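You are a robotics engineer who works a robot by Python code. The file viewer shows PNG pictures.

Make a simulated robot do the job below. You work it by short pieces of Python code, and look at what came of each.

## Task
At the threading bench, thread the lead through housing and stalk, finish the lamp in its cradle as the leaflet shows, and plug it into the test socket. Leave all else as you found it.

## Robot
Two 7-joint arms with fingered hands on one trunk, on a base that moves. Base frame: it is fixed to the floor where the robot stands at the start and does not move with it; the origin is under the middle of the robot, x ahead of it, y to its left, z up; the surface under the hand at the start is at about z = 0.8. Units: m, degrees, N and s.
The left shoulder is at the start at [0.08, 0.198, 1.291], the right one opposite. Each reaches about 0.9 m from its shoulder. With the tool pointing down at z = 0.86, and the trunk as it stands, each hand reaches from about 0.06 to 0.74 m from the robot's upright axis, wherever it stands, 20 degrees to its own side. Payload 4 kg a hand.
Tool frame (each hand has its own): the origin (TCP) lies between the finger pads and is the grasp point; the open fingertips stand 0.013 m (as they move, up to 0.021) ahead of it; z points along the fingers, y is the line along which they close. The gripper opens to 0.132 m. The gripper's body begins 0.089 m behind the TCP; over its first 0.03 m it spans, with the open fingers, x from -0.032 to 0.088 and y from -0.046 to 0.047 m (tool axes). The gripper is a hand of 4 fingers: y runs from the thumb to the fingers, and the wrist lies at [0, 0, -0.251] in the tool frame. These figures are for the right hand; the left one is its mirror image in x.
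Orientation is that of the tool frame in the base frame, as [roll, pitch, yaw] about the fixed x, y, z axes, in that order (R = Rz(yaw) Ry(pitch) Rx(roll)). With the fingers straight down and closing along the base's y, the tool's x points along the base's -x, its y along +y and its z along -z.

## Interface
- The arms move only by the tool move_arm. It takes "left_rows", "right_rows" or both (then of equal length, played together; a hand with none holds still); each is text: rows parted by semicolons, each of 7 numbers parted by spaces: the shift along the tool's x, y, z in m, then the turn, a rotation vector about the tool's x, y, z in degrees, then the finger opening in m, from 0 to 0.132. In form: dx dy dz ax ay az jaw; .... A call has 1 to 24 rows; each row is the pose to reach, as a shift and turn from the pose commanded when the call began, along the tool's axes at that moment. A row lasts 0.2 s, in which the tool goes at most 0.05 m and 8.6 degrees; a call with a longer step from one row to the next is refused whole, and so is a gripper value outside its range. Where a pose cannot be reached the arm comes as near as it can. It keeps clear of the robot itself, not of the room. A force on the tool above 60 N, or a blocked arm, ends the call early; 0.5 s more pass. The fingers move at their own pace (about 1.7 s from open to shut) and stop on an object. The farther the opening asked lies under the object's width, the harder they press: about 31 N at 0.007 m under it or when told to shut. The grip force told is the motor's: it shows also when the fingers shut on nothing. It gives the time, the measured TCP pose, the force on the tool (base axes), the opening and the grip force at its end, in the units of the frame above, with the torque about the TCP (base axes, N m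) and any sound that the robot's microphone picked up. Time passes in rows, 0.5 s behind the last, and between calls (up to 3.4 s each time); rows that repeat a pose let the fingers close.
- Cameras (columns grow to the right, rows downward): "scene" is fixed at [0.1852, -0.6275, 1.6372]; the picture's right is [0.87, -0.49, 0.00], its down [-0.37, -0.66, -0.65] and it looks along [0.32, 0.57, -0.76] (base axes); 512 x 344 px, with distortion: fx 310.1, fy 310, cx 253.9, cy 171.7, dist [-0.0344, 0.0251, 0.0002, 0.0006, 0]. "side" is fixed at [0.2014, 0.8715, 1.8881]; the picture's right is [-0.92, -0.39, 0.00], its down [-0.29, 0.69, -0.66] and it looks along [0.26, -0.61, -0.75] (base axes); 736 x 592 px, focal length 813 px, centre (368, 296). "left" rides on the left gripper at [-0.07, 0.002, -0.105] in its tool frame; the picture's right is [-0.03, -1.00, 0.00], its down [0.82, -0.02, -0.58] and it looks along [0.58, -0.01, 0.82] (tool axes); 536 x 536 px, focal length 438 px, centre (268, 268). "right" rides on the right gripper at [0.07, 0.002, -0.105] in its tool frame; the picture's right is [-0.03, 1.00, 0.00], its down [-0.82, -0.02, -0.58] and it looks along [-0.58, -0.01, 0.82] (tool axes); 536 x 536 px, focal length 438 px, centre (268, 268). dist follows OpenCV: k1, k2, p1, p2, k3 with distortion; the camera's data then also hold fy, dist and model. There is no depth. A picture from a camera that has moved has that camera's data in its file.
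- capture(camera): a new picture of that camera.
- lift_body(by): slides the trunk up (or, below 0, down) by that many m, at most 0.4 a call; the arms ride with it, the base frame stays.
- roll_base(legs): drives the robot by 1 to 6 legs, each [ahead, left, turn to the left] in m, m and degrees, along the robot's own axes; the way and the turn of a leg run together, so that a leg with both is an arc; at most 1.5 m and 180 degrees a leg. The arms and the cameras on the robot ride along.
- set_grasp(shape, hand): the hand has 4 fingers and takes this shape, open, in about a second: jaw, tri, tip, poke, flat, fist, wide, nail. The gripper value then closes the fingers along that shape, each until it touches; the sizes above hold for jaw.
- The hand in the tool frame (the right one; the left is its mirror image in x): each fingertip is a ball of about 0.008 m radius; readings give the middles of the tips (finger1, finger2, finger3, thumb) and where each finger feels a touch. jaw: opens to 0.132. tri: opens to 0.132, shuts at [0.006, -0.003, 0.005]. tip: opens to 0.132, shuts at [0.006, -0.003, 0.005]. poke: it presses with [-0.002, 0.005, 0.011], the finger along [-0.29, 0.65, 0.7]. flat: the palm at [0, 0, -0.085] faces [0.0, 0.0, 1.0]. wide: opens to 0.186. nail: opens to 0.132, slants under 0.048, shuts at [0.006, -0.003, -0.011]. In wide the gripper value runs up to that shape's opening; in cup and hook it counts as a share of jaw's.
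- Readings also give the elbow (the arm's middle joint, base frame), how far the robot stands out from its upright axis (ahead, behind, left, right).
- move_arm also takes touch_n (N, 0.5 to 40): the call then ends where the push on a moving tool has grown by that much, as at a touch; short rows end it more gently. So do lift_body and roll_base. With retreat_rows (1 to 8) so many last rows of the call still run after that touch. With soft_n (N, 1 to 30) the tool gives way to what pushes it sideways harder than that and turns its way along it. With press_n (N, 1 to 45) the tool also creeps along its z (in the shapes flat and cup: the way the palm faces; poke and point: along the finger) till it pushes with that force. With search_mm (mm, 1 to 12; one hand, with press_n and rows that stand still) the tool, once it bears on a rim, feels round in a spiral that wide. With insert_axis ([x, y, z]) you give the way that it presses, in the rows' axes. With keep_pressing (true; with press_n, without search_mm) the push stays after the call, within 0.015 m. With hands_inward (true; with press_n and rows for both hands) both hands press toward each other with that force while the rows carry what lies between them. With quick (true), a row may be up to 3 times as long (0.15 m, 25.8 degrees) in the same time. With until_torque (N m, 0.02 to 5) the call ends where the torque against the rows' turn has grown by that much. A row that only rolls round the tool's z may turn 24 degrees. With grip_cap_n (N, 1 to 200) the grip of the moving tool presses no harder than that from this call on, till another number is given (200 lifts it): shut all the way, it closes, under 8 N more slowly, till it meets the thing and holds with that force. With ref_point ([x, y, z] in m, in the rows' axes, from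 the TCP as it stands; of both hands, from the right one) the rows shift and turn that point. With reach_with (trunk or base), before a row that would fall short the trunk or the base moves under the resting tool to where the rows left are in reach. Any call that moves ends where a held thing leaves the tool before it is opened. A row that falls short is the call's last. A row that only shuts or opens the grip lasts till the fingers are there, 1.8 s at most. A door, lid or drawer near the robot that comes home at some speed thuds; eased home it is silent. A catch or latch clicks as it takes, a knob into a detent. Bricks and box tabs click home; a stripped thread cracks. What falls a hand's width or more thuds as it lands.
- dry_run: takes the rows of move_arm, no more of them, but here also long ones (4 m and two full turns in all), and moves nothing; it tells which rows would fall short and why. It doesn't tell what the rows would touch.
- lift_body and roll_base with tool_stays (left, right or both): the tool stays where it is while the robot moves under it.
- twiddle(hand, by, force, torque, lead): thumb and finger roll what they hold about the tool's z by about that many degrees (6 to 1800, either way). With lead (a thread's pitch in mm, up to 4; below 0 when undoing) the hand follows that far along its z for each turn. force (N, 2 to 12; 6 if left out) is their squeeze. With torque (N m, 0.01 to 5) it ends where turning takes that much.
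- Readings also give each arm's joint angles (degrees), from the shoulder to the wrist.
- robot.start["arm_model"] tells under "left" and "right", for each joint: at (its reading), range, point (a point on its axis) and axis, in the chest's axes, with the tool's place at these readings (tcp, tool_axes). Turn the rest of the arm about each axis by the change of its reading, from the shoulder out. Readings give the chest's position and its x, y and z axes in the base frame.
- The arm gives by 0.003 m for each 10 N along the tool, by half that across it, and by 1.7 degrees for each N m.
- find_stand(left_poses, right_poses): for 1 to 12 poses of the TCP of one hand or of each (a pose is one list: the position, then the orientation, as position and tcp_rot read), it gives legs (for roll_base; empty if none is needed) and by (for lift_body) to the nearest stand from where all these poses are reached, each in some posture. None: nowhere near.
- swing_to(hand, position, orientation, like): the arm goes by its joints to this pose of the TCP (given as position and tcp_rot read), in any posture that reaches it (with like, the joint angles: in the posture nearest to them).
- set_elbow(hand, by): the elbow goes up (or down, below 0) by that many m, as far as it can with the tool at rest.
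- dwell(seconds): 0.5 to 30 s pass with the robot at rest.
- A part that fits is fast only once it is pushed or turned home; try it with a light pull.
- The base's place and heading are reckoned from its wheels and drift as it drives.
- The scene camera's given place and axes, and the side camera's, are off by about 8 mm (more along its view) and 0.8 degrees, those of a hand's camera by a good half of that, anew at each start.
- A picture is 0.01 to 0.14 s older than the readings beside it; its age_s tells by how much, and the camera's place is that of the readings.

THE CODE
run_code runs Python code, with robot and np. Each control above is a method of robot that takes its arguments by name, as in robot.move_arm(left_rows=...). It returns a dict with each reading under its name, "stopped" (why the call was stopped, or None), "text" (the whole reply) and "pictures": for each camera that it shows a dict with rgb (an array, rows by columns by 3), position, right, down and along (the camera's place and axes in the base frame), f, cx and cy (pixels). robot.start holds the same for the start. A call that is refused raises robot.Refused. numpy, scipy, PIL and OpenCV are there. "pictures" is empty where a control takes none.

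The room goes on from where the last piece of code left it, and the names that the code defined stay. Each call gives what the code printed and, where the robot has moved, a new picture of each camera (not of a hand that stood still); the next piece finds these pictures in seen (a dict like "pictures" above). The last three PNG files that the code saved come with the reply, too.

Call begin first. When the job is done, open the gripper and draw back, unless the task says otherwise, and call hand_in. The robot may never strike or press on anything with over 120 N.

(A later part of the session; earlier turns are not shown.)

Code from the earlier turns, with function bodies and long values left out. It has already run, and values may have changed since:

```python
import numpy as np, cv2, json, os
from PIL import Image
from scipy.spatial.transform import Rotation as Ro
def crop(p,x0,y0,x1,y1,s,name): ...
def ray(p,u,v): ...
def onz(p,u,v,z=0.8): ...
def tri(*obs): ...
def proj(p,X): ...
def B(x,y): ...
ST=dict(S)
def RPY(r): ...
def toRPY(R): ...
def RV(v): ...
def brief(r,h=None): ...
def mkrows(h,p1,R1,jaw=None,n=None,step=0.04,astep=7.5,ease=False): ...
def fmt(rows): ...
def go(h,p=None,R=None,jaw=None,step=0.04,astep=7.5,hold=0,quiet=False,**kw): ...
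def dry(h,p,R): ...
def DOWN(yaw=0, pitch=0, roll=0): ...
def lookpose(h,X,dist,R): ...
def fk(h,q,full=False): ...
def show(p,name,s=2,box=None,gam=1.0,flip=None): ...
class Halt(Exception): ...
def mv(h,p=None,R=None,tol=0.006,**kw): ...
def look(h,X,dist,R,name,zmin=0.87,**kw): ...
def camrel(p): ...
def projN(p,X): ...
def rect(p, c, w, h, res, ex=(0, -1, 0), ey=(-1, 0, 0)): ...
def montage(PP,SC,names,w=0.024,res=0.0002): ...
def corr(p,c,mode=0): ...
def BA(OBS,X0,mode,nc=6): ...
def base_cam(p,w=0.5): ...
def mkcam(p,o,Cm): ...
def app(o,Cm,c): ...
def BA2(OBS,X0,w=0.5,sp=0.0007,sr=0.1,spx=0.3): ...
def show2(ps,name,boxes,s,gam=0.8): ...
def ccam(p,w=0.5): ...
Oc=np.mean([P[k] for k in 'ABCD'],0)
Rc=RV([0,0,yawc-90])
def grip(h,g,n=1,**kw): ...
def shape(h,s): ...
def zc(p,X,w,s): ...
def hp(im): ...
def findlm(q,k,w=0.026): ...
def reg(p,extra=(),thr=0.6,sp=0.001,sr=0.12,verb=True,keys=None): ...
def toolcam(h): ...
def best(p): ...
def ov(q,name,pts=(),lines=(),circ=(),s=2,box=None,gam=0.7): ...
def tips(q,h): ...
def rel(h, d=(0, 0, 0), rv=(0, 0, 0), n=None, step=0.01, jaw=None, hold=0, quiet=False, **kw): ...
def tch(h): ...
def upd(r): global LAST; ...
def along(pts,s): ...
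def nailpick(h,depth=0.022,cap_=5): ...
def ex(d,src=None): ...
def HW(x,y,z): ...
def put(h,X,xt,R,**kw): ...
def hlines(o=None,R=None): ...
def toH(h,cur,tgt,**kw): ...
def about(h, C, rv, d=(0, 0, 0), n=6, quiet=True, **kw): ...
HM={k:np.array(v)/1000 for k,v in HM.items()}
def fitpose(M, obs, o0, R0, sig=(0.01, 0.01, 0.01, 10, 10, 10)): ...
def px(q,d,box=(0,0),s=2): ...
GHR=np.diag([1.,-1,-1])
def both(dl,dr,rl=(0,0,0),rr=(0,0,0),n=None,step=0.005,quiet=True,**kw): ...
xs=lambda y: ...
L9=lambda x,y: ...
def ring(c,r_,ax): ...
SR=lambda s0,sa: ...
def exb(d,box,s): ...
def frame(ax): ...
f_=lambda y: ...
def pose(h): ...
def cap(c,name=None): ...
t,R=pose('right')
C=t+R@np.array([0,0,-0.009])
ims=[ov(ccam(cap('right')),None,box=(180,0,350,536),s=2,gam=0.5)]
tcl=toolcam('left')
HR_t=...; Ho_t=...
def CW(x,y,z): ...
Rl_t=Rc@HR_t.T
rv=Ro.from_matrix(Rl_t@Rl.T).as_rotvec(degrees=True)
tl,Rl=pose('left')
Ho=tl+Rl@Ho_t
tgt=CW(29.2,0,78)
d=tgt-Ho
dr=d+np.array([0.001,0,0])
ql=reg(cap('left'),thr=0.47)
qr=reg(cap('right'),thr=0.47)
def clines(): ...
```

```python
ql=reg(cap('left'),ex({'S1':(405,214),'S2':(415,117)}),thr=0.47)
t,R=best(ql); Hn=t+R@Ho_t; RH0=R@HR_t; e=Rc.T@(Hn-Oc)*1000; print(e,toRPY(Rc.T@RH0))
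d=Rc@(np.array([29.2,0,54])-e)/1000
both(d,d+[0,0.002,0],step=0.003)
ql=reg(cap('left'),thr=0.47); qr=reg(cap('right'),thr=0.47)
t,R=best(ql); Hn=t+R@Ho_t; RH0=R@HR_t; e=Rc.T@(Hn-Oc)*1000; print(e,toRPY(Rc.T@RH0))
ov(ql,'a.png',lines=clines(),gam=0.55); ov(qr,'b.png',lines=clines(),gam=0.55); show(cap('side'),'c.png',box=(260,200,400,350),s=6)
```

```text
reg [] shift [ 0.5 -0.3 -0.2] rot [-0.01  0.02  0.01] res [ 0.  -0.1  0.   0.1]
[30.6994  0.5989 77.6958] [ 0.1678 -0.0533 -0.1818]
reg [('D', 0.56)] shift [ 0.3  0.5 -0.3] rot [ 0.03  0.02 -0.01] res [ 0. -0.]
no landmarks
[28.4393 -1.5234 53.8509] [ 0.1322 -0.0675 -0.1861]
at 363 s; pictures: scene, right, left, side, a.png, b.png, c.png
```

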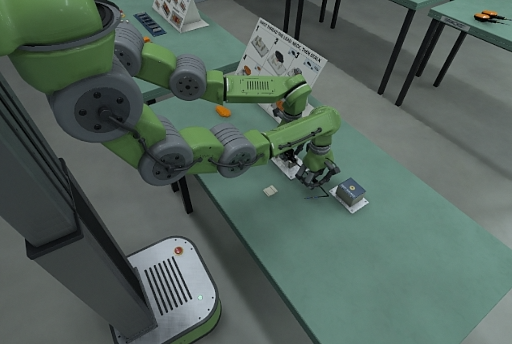

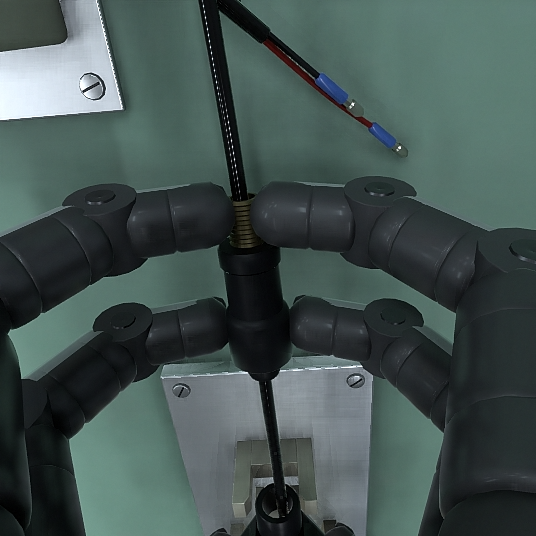

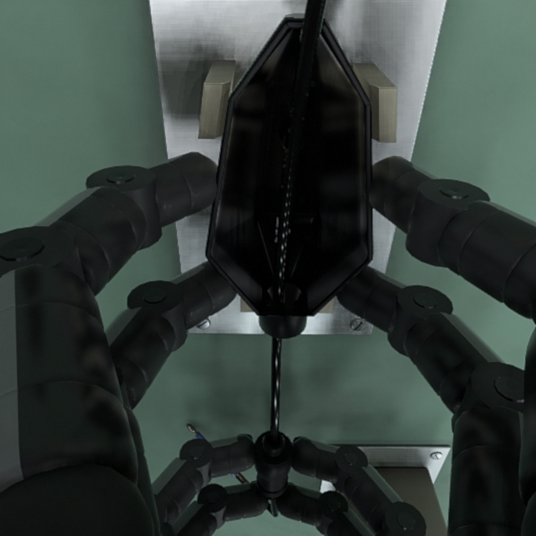

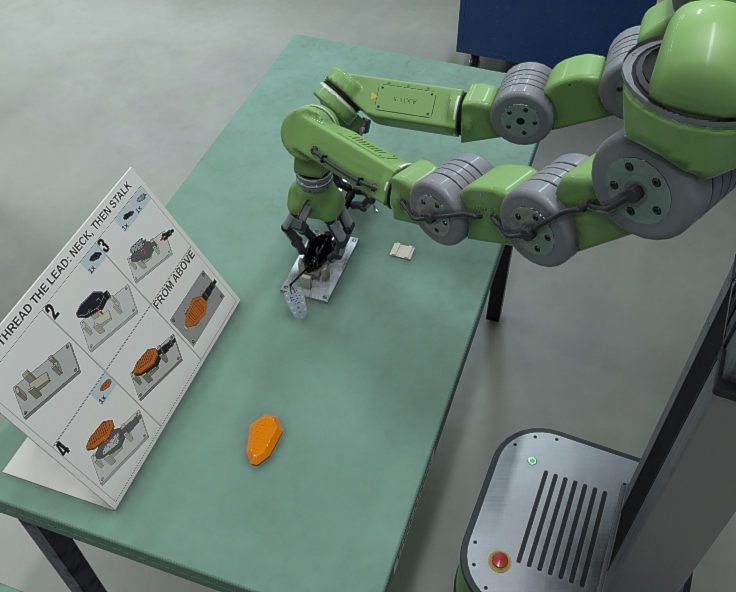

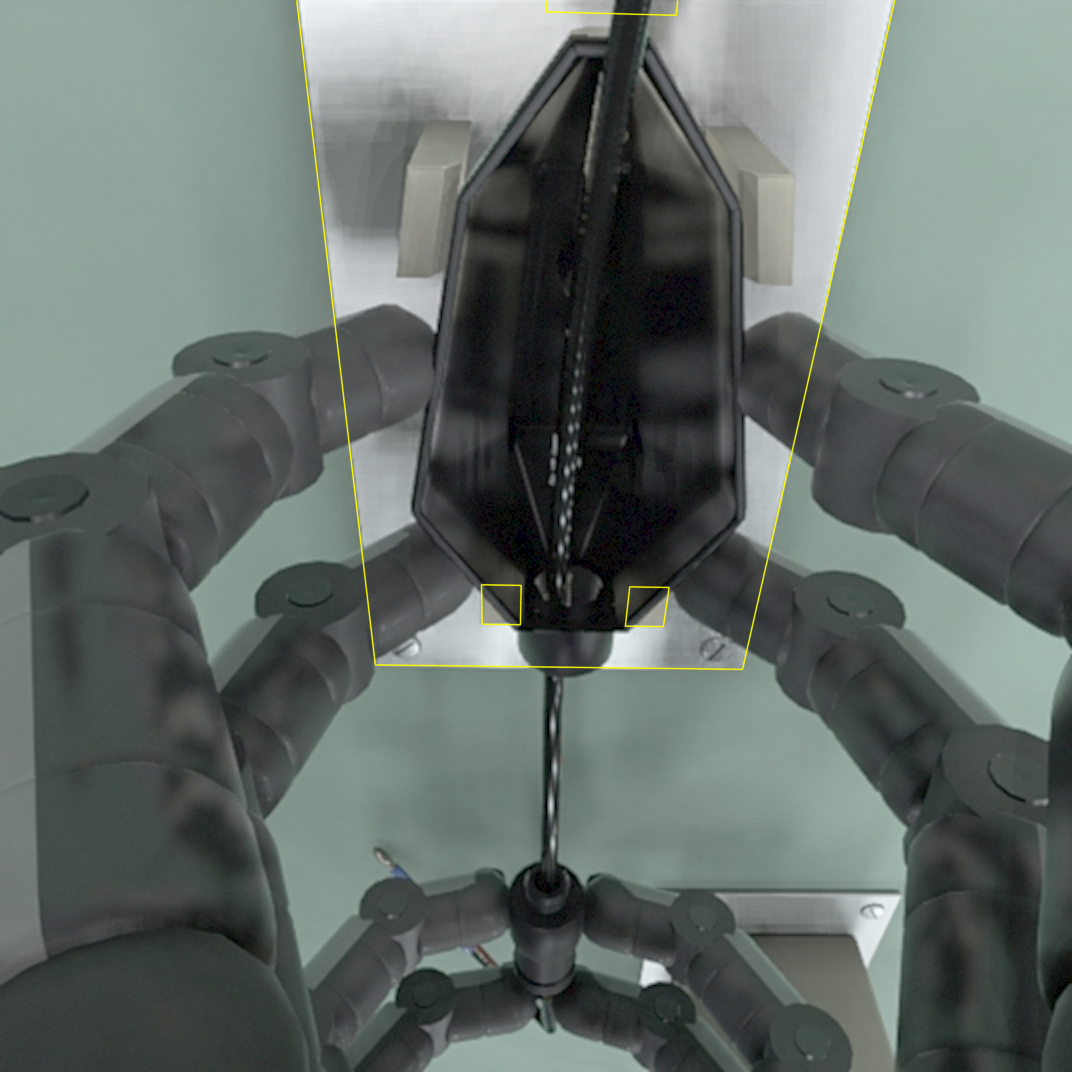

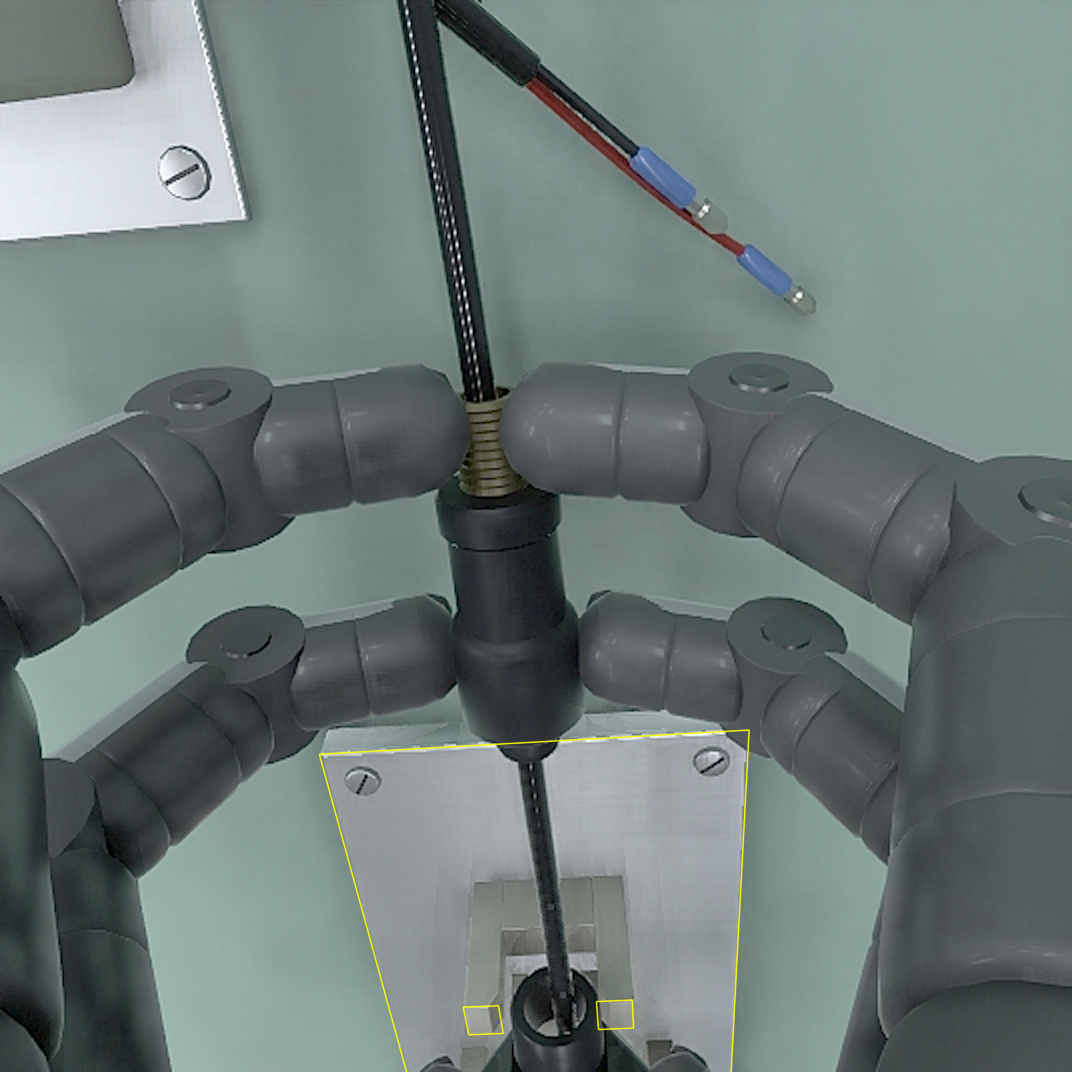

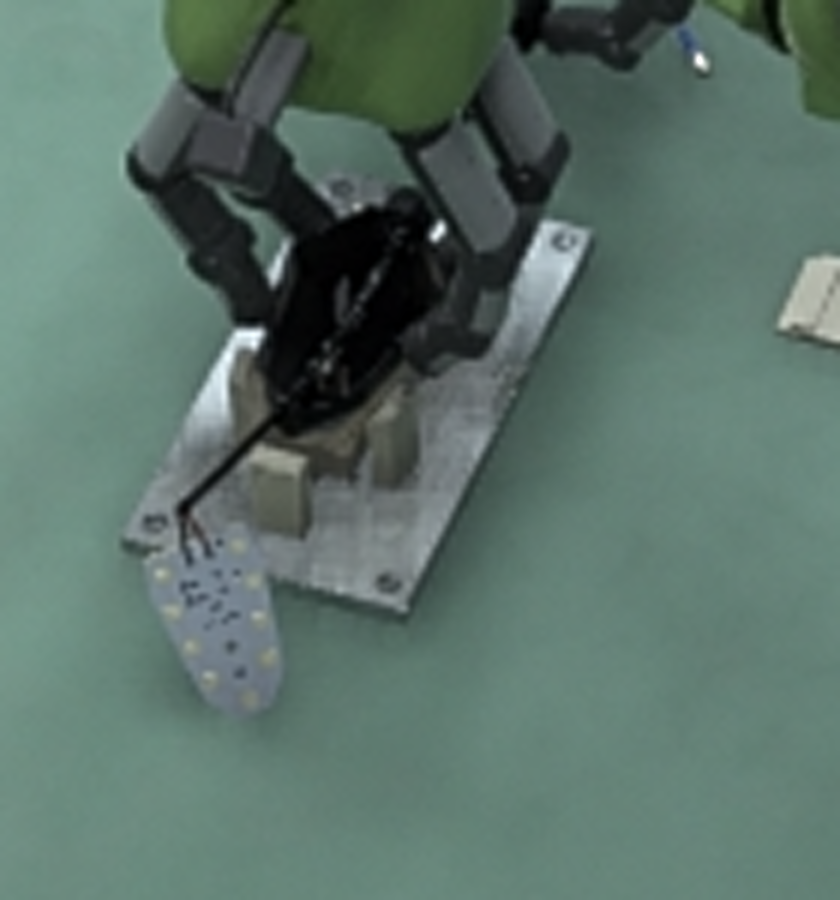

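```python
both(Rc@np.array([0.0005,0.0014,-0.003]),[-0.001,0,-0.003],step=0.002)
ql=reg(cap('left'),thr=0.45); t,R=best(ql); print(Rc.T@(t+R@Ho_t-Oc)*1000)
r=both([0,0,-0.012],[0,0,-0.009],n=12,touch_n=2.5,quiet=False); tch('left')
ql=reg(cap('left'),thr=0.45); qr=reg(cap('right'),thr=0.47)
t,R=best(ql); Hn=t+R@Ho_t; RH0=R@HR_t; e=Rc.T@(Hn-Oc)*1000; print(e,toRPY(Rc.T@RH0))
ov(ql,'a.png',lines=clines(),gam=0.55); show(qr,'b.png',box=(190,400,360,536),s=6,gam=0.55); show(cap('side'),'c.png',box=(260,200,400,350),s=6)
```

```text
reg [('D', 0.71)] shift [0. 0. 0.] rot [0. 0. 0.] res [0. 0.]
[29.9257  0.0124 51.0296]
left p [0.6938, -0.0343, 0.8433] r [-179.8, -1.0, -86.5] F [-0.4, 0.3, 1.5] T [0.04, -0.02, 0.04] gap 0.0366 gf 5.1 j [-24.3, 42.0, 7.3, 33.9, 150.4, 99.0, -3.0]
right p [0.6991, -0.1819, 0.8243] r [-179.7, -5.2, -89.6] F [-0.7, 0.0, -0.6] T [-0.01, 0.02, 0.01] gap 0.0091 gf 3.1 j [-4.0, 23.3, 24.4, 38.0, 142.5, 103.3, -28.0]
  t 366.3 stopped stopped in row 10 (left hand): the force on the tool changed by as much as was asked; the commanded pose now lies on the row's line, as far along as the tool got {'left_touch': [[-0.0168, 0.0226, 0.005], [0.015, 0.0189, 0.0049], [0.0156, -0.018, 0.0046], [-0.0171, -0.0202, 0.0043]], 'right_touch': [[0.0183, 0.0022, -0.0076], [-0.0185, 0.0101, -0.0116], [-0.0176, -0.0093, -0.011], [0.0191, -0.0058, -0.0061]], "left joints allow a turn about the tool's z of": [170.0, -170.0], "right joints allow a turn about the tool's z of": [200.0, -150.0], 'stops so far': 2, 'stopped in row 10 (left hand)': "the force on the tool changed by as much as was asked; the commanded pose now lies on the row's line, as far along as the tool got"}
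  tips [[-0.0181, 0.0286, 0.0049], [0.018, 0.0242, 0.0051], [0.0174, -0.023, 0.0052], [-0.0176, -0.0266, 0.0045]] touch [[-0.0168, 0.0226, 0.005], [0.015, 0.0189, 0.0049], [0.0156, -0.018, 0.0046], [-0.0171, -0.0202, 0.0043]]
reg [('C', 0.49), ('D', 0.73)] shift [0.4 0.2 0.6] rot [-0.01  0.02  0.  ] res [-0.1 -0.   0.1  0. ]
no landmarks
[29.5132  0.4306 44.1751] [ 0.1208 -0.0518 -0.1239]
at 366 s; pictures: scene, right, left, side, a.png, b.png, c.png
```

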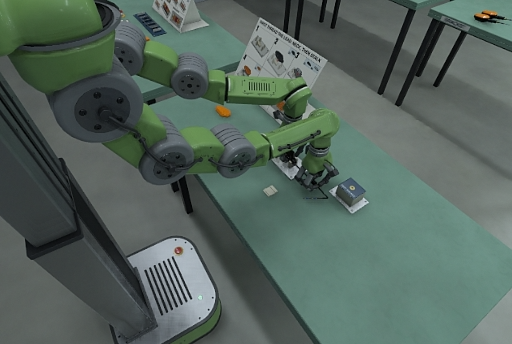

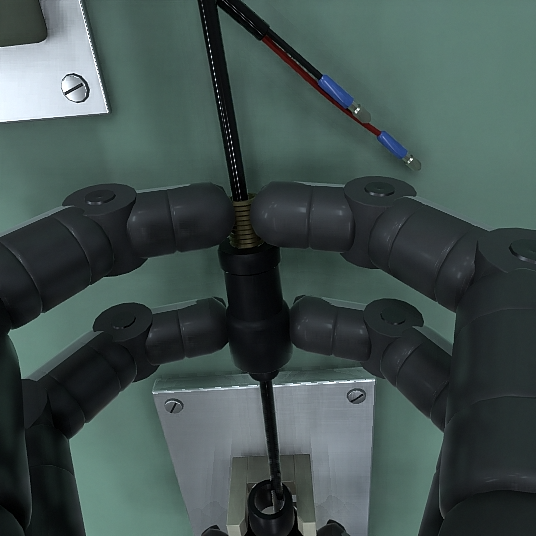

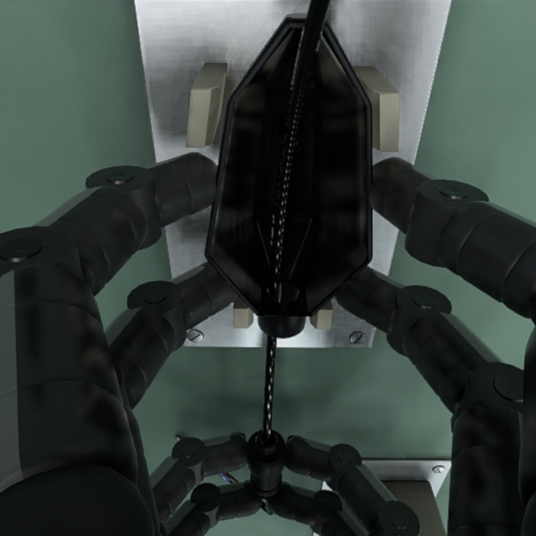

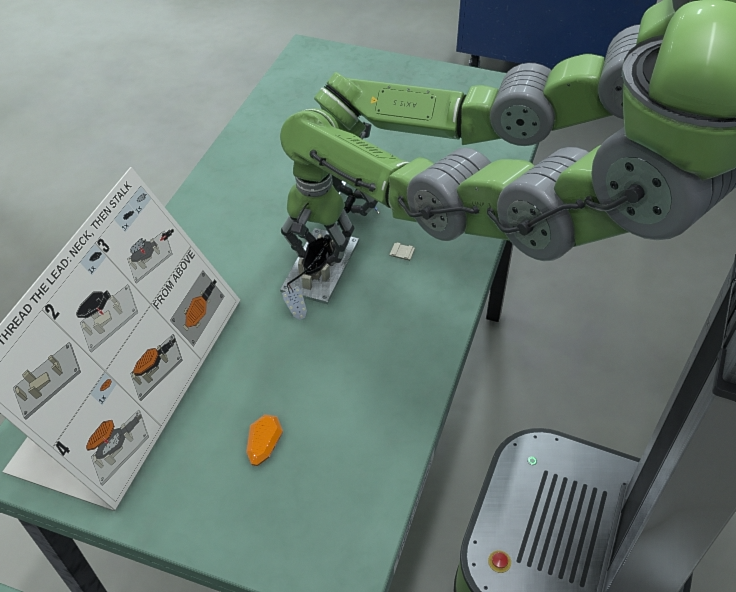

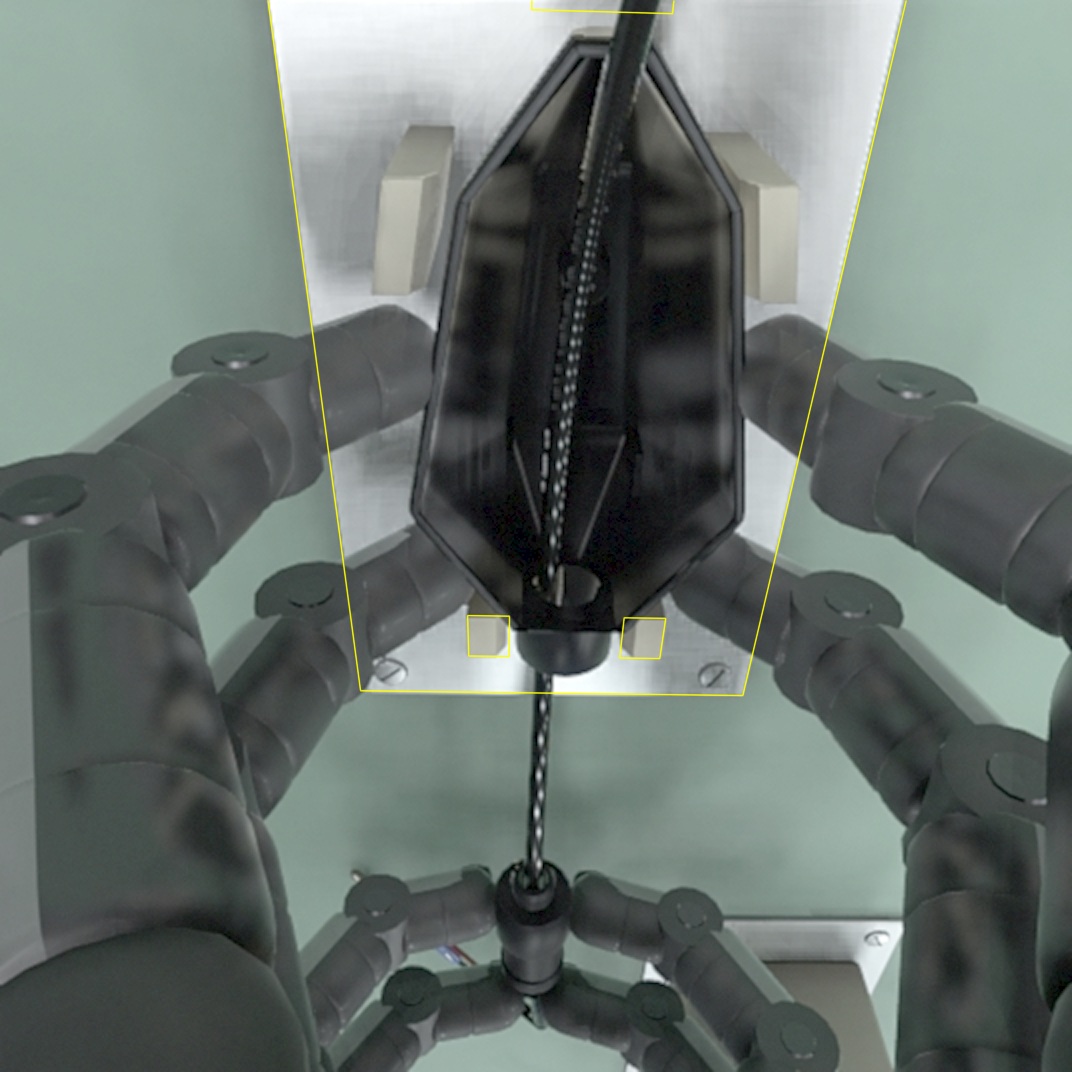

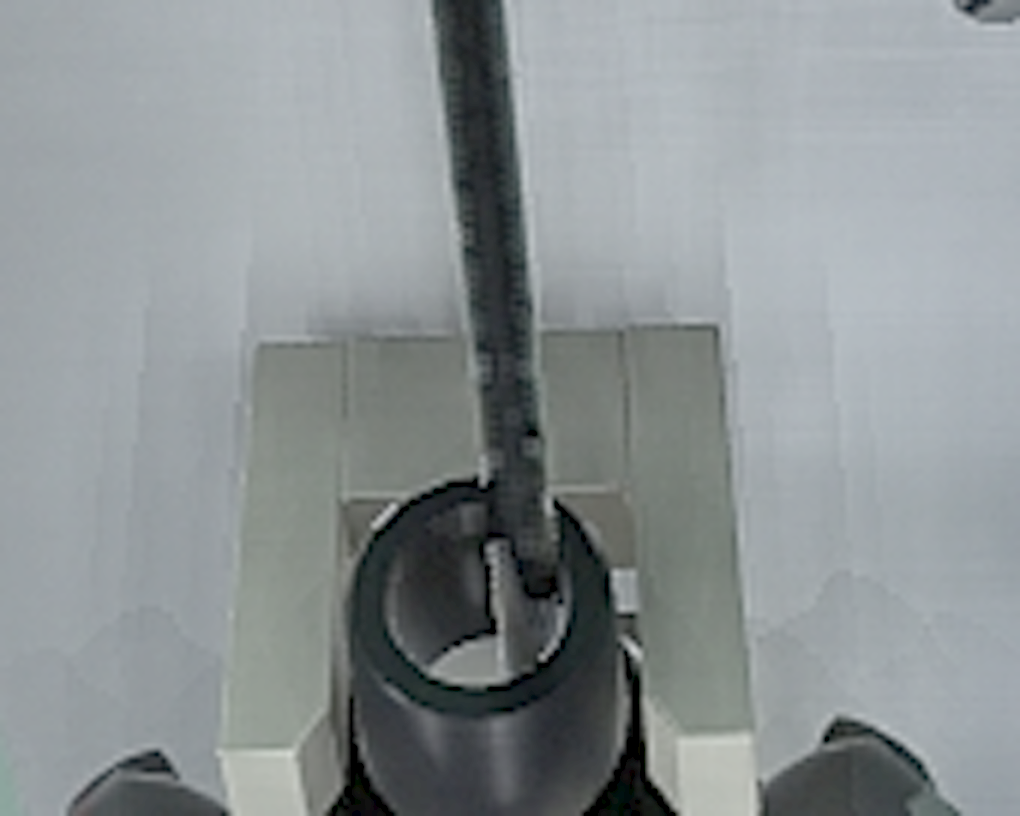

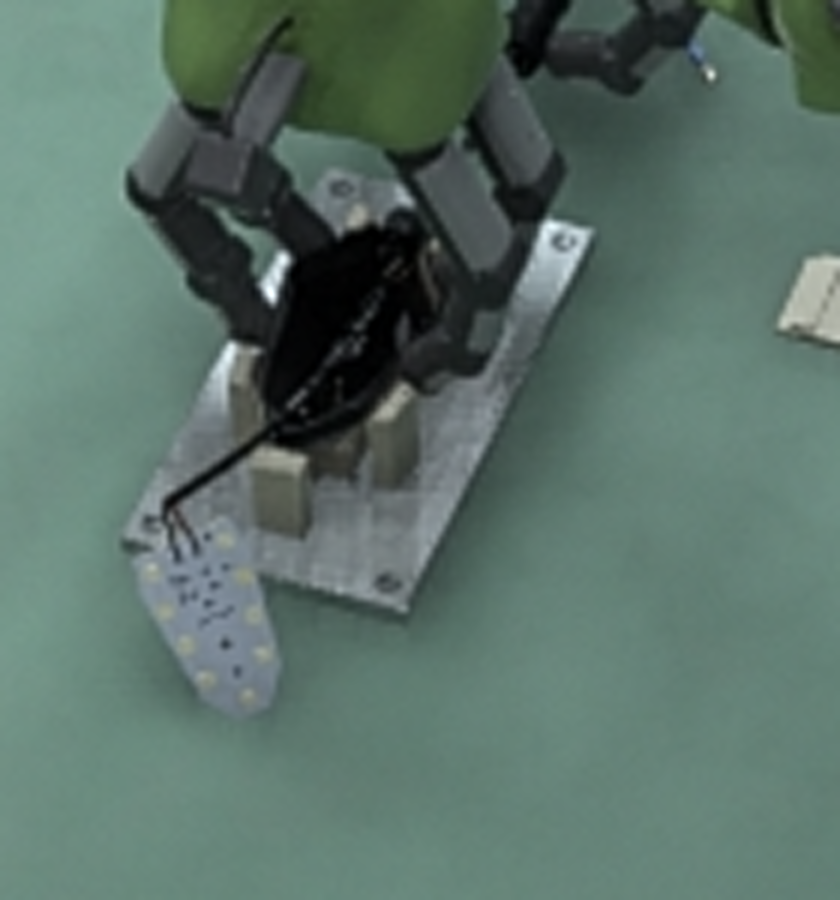

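```python
r=grip('left',0.0,n=2,grip_cap_n=10)
r=grip('left',0.0,n=8,press_n=6); brief(r,'left'); tch('left')
ql=reg(cap('left'),thr=0.45); t,R=best(ql); print(Rc.T@(t+R@Ho_t-Oc)*1000)
r=rel('left',[0,0,0.001]); 
ov(ql,'a.png',lines=clines()+hlines(t+R@Ho_t,R@HR_t),gam=0.55); show(cap('right'),'b.png',box=(190,400,360,536),s=6,gam=0.55)
```

```text
left p [0.6957, -0.0351, 0.8423] r [-179.6, -1.0, -86.5] F [0.1, -0.1, 5.5] T [0.03, 0.0, 0.02] gap 0.0364 gf 10.3 j [-24.3, 42.6, 6.7, 33.4, 150.6, 98.3, -2.6]
  t 369.3 stopped None {'left_mean force': [-0.54, 0.54, 5.15], 'left_touch': [[-0.0173, 0.0231, 0.0044], [0.0147, 0.0188, 0.0051], [0.0146, -0.0175, 0.004], [-0.0166, -0.0213, 0.0037]], 'right_mean force': [0.12, 0.09, -0.34], 'right_touch': [[0.0178, 0.0013, -0.0069], [-0.0192, 0.0101, -0.0105], [-0.0178, -0.0093, -0.0108], [0.0189, -0.0059, -0.0063]], "left joints allow a turn about the tool's z of": [170.0, -170.0], 'stops so far': 2}
  tips [[-0.0181, 0.0286, 0.0049], [0.018, 0.0242, 0.0051], [0.0186, -0.0223, 0.0046], [-0.0177, -0.0261, 0.0048]] touch [[-0.0173, 0.0231, 0.0044], [0.0147, 0.0188, 0.0051], [0.0146, -0.0175, 0.004], [-0.0166, -0.0213, 0.0037]]
reg [('C', 0.45), ('D', 0.75)] shift [ 0.1 -0.2 -0.3] rot [0.   0.01 0.03] res [ 0.1 -0.1 -0.1  0.1]
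[30.1125  0.692  42.9927]
left p [0.6957, -0.0351, 0.8425] r [-179.7, -1.0, -86.5] F [0.1, -0.2, 3.6] T [0.01, -0.01, 0.02] gap 0.0365 gf 10.1 j [-24.3, 42.5, 6.9, 33.5, 150.6, 98.6, -2.7]
  t 370.0 stopped None {'left_touch': [[-0.0169, 0.023, 0.0046], [0.0155, 0.0193, 0.0052], [0.0151, -0.0176, 0.004], [-0.0165, -0.0211, 0.0034]], 'right_touch': [[0.0178, 0.0016, -0.0079], [-0.019, 0.0101, -0.0107], [-0.0177, -0.0088, -0.0108], [0.0191, -0.0061, -0.0074]], "left joints allow a turn about the tool's z of": [170.0, -170.0], 'stops so far': 2}
at 370 s; pictures: scene, side, a.png, b.png
```

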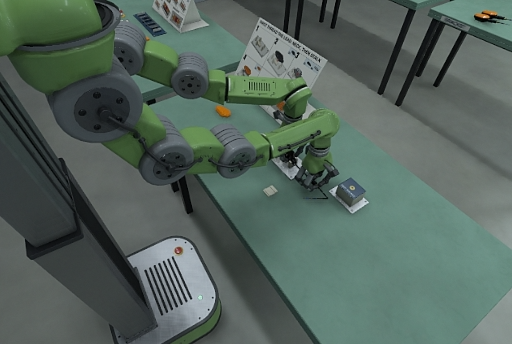

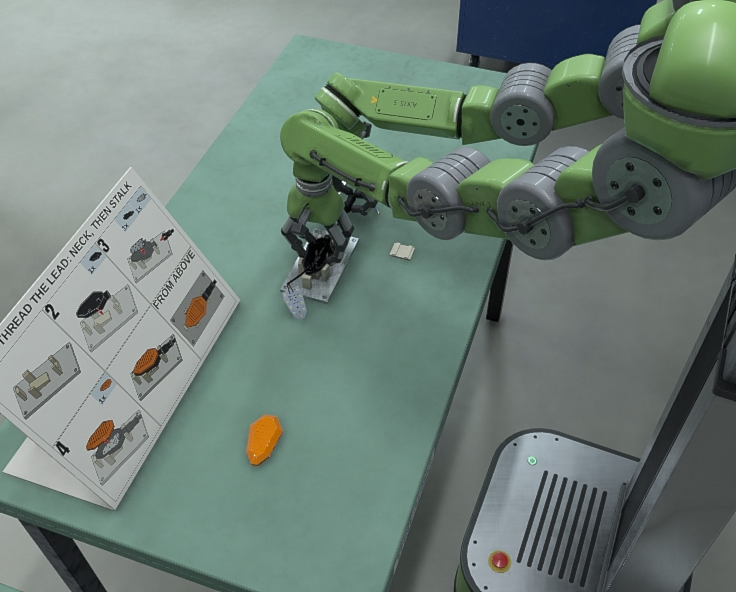

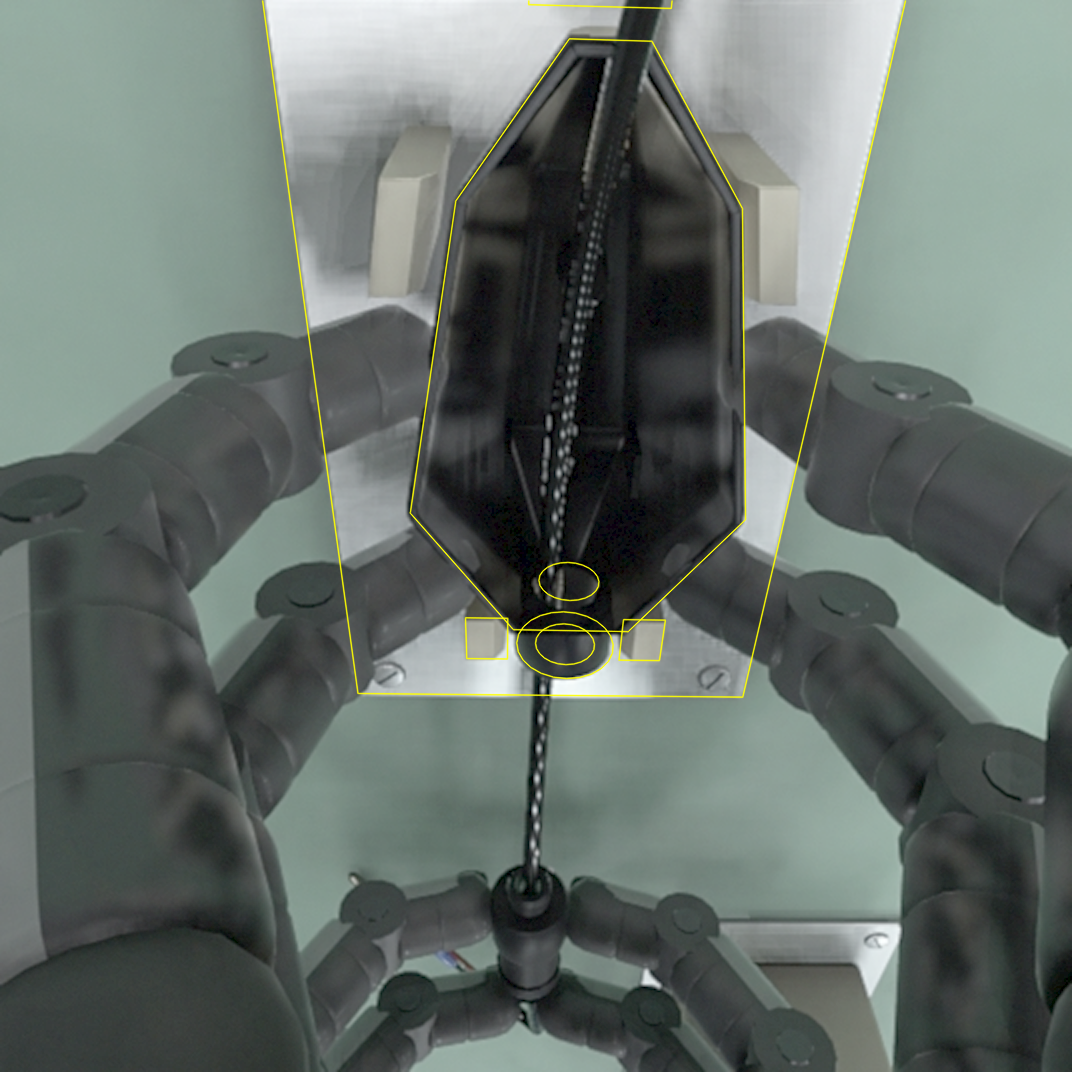

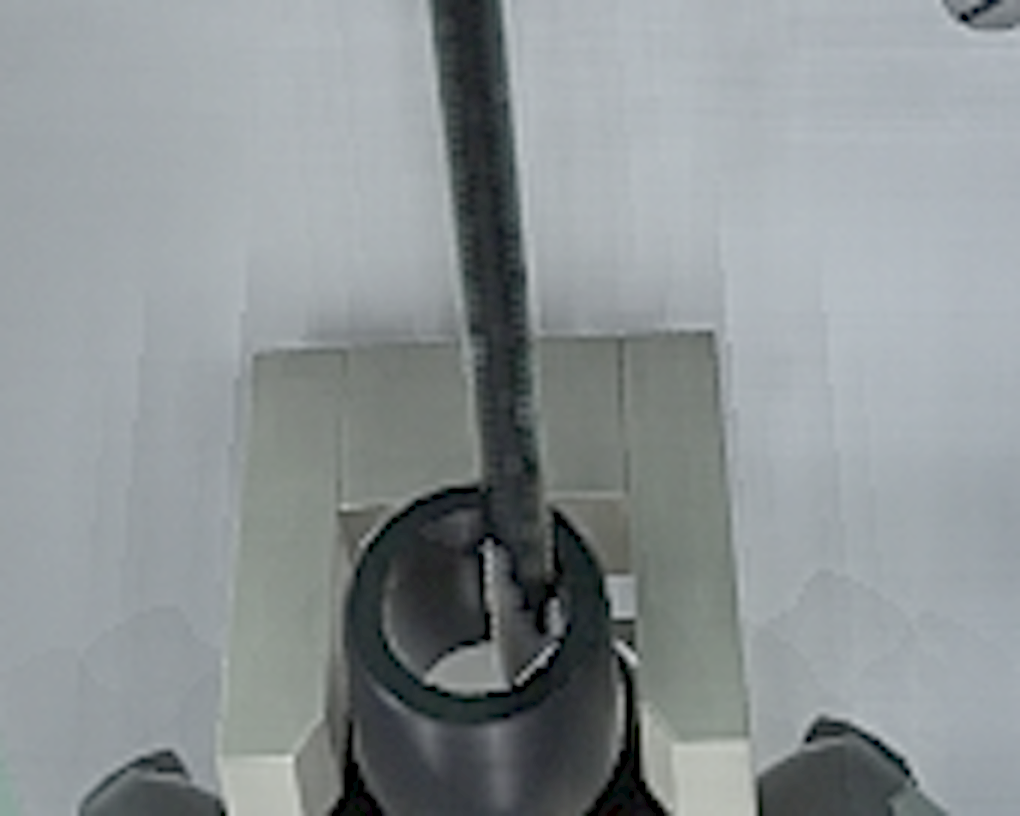

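```python
rel('left',[0,0,0.0008],quiet=True)
grip('left',0.062)
rel('left',[0,0.003,0.04],step=0.006,quiet=True)
ql=reg(cap('left','H0l'),thr=0.47); show(ql,'a.png',gam=0.55)
mv('left',[0.62,0.0,0.90],DOWN(130,5),jaw=0.10,step=0.02)
R=DOWN(165,15); p=lookpose('left',CW(95,0,30),0.22,R); print(p); dry('left',p,R)
```

```text
reg [('C', 0.72), ('D', 0.76)] shift [0.4 0.3 0.3] rot [ 0.    0.02 -0.02] res [-0.1  0.1  0.1 -0.1]
[ 0.6282 -0.108   0.8872]
every row is in reach
left fingertips at the last pose, as now bent (base frame): [[0.598, -0.161, 0.875], [0.631, -0.17, 0.885], [0.661, -0.059, 0.883], [0.628, -0.049, 0.875]]
at 376 s; pictures: scene, left, side, a.png
```

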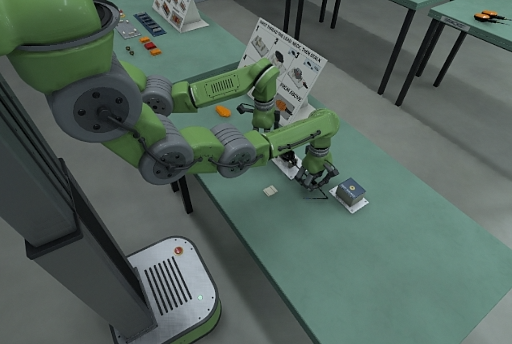

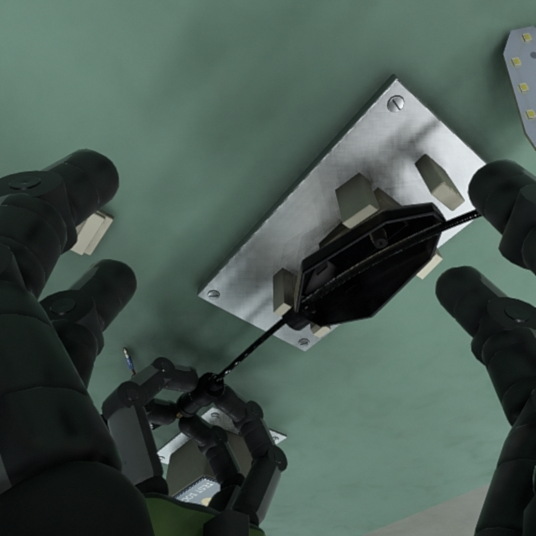

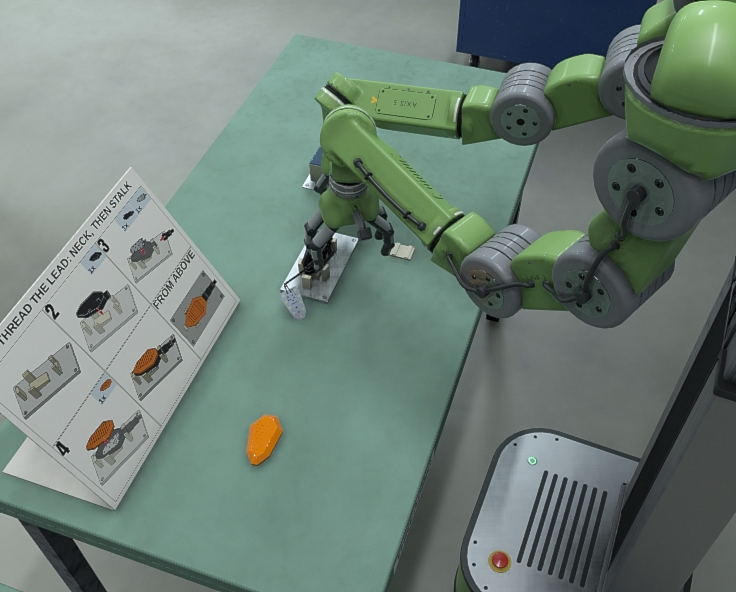

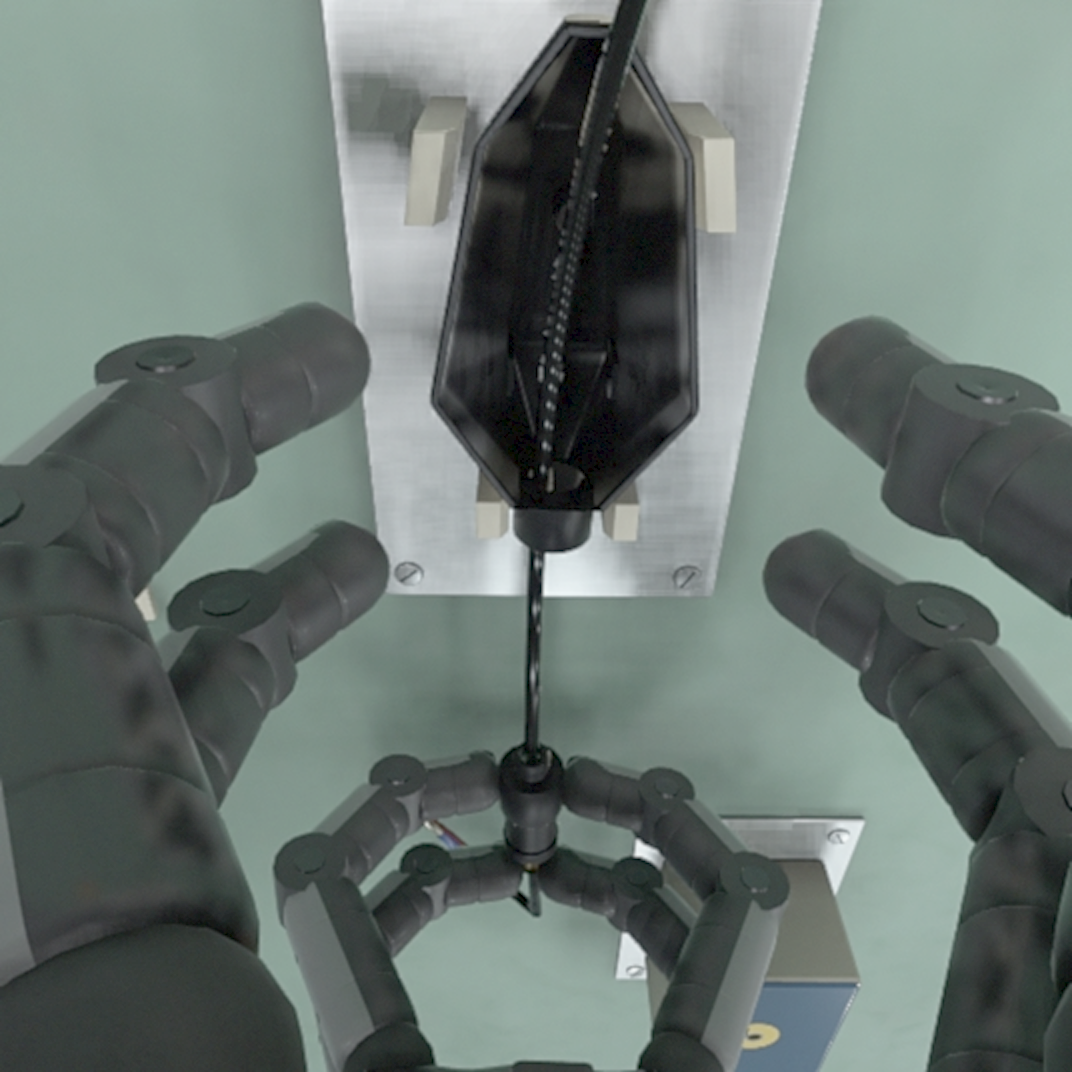

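```python
ql0=ql
ql=reg(cap('left','H1l'),thr=0.47); qr=reg(cap('right','H1r'),ex({'D':(346,813),'C':(712,792)}),thr=0.6)
show(ql0,'a.png',box=(230,355,300,455),s=10,gam=0.4); show(ql,'b.png',box=(165,355,245,435),s=12,gam=0.4); show(qr,'c.png',box=(200,180,320,400),s=5,gam=0.45)
print(np.mean([upd(robot.dwell(seconds=0.5))['right_touch'] for i in range(6)],0),ST['right_fingertips'])
```

```text
reg [('A', 0.7), ('C', 0.81), ('D', 0.78)] shift [ 0.7 -0.7 -0.5] rot [-0.04  0.02  0.01] res [-0.1  0.1  0.2 -0.2 -0.   0.2]
reg [] shift [-0.2  0.5 -0.6] rot [0.01 0.03 0.06] res [ 0.1 -0.2 -0.1  0.2]
[[ 0.0181  0.0021 -0.0067]
 [-0.019   0.0102 -0.0111]
 [-0.018  -0.0087 -0.0109]
 [ 0.0193 -0.0061 -0.0067]] [[0.018, 0.008, -0.0113], [-0.0185, 0.0163, -0.0106], [-0.0184, -0.015, -0.0093], [0.0184, -0.0118, -0.0105]]
at 379 s; pictures: scene, side, a.png, b.png, c.png
```

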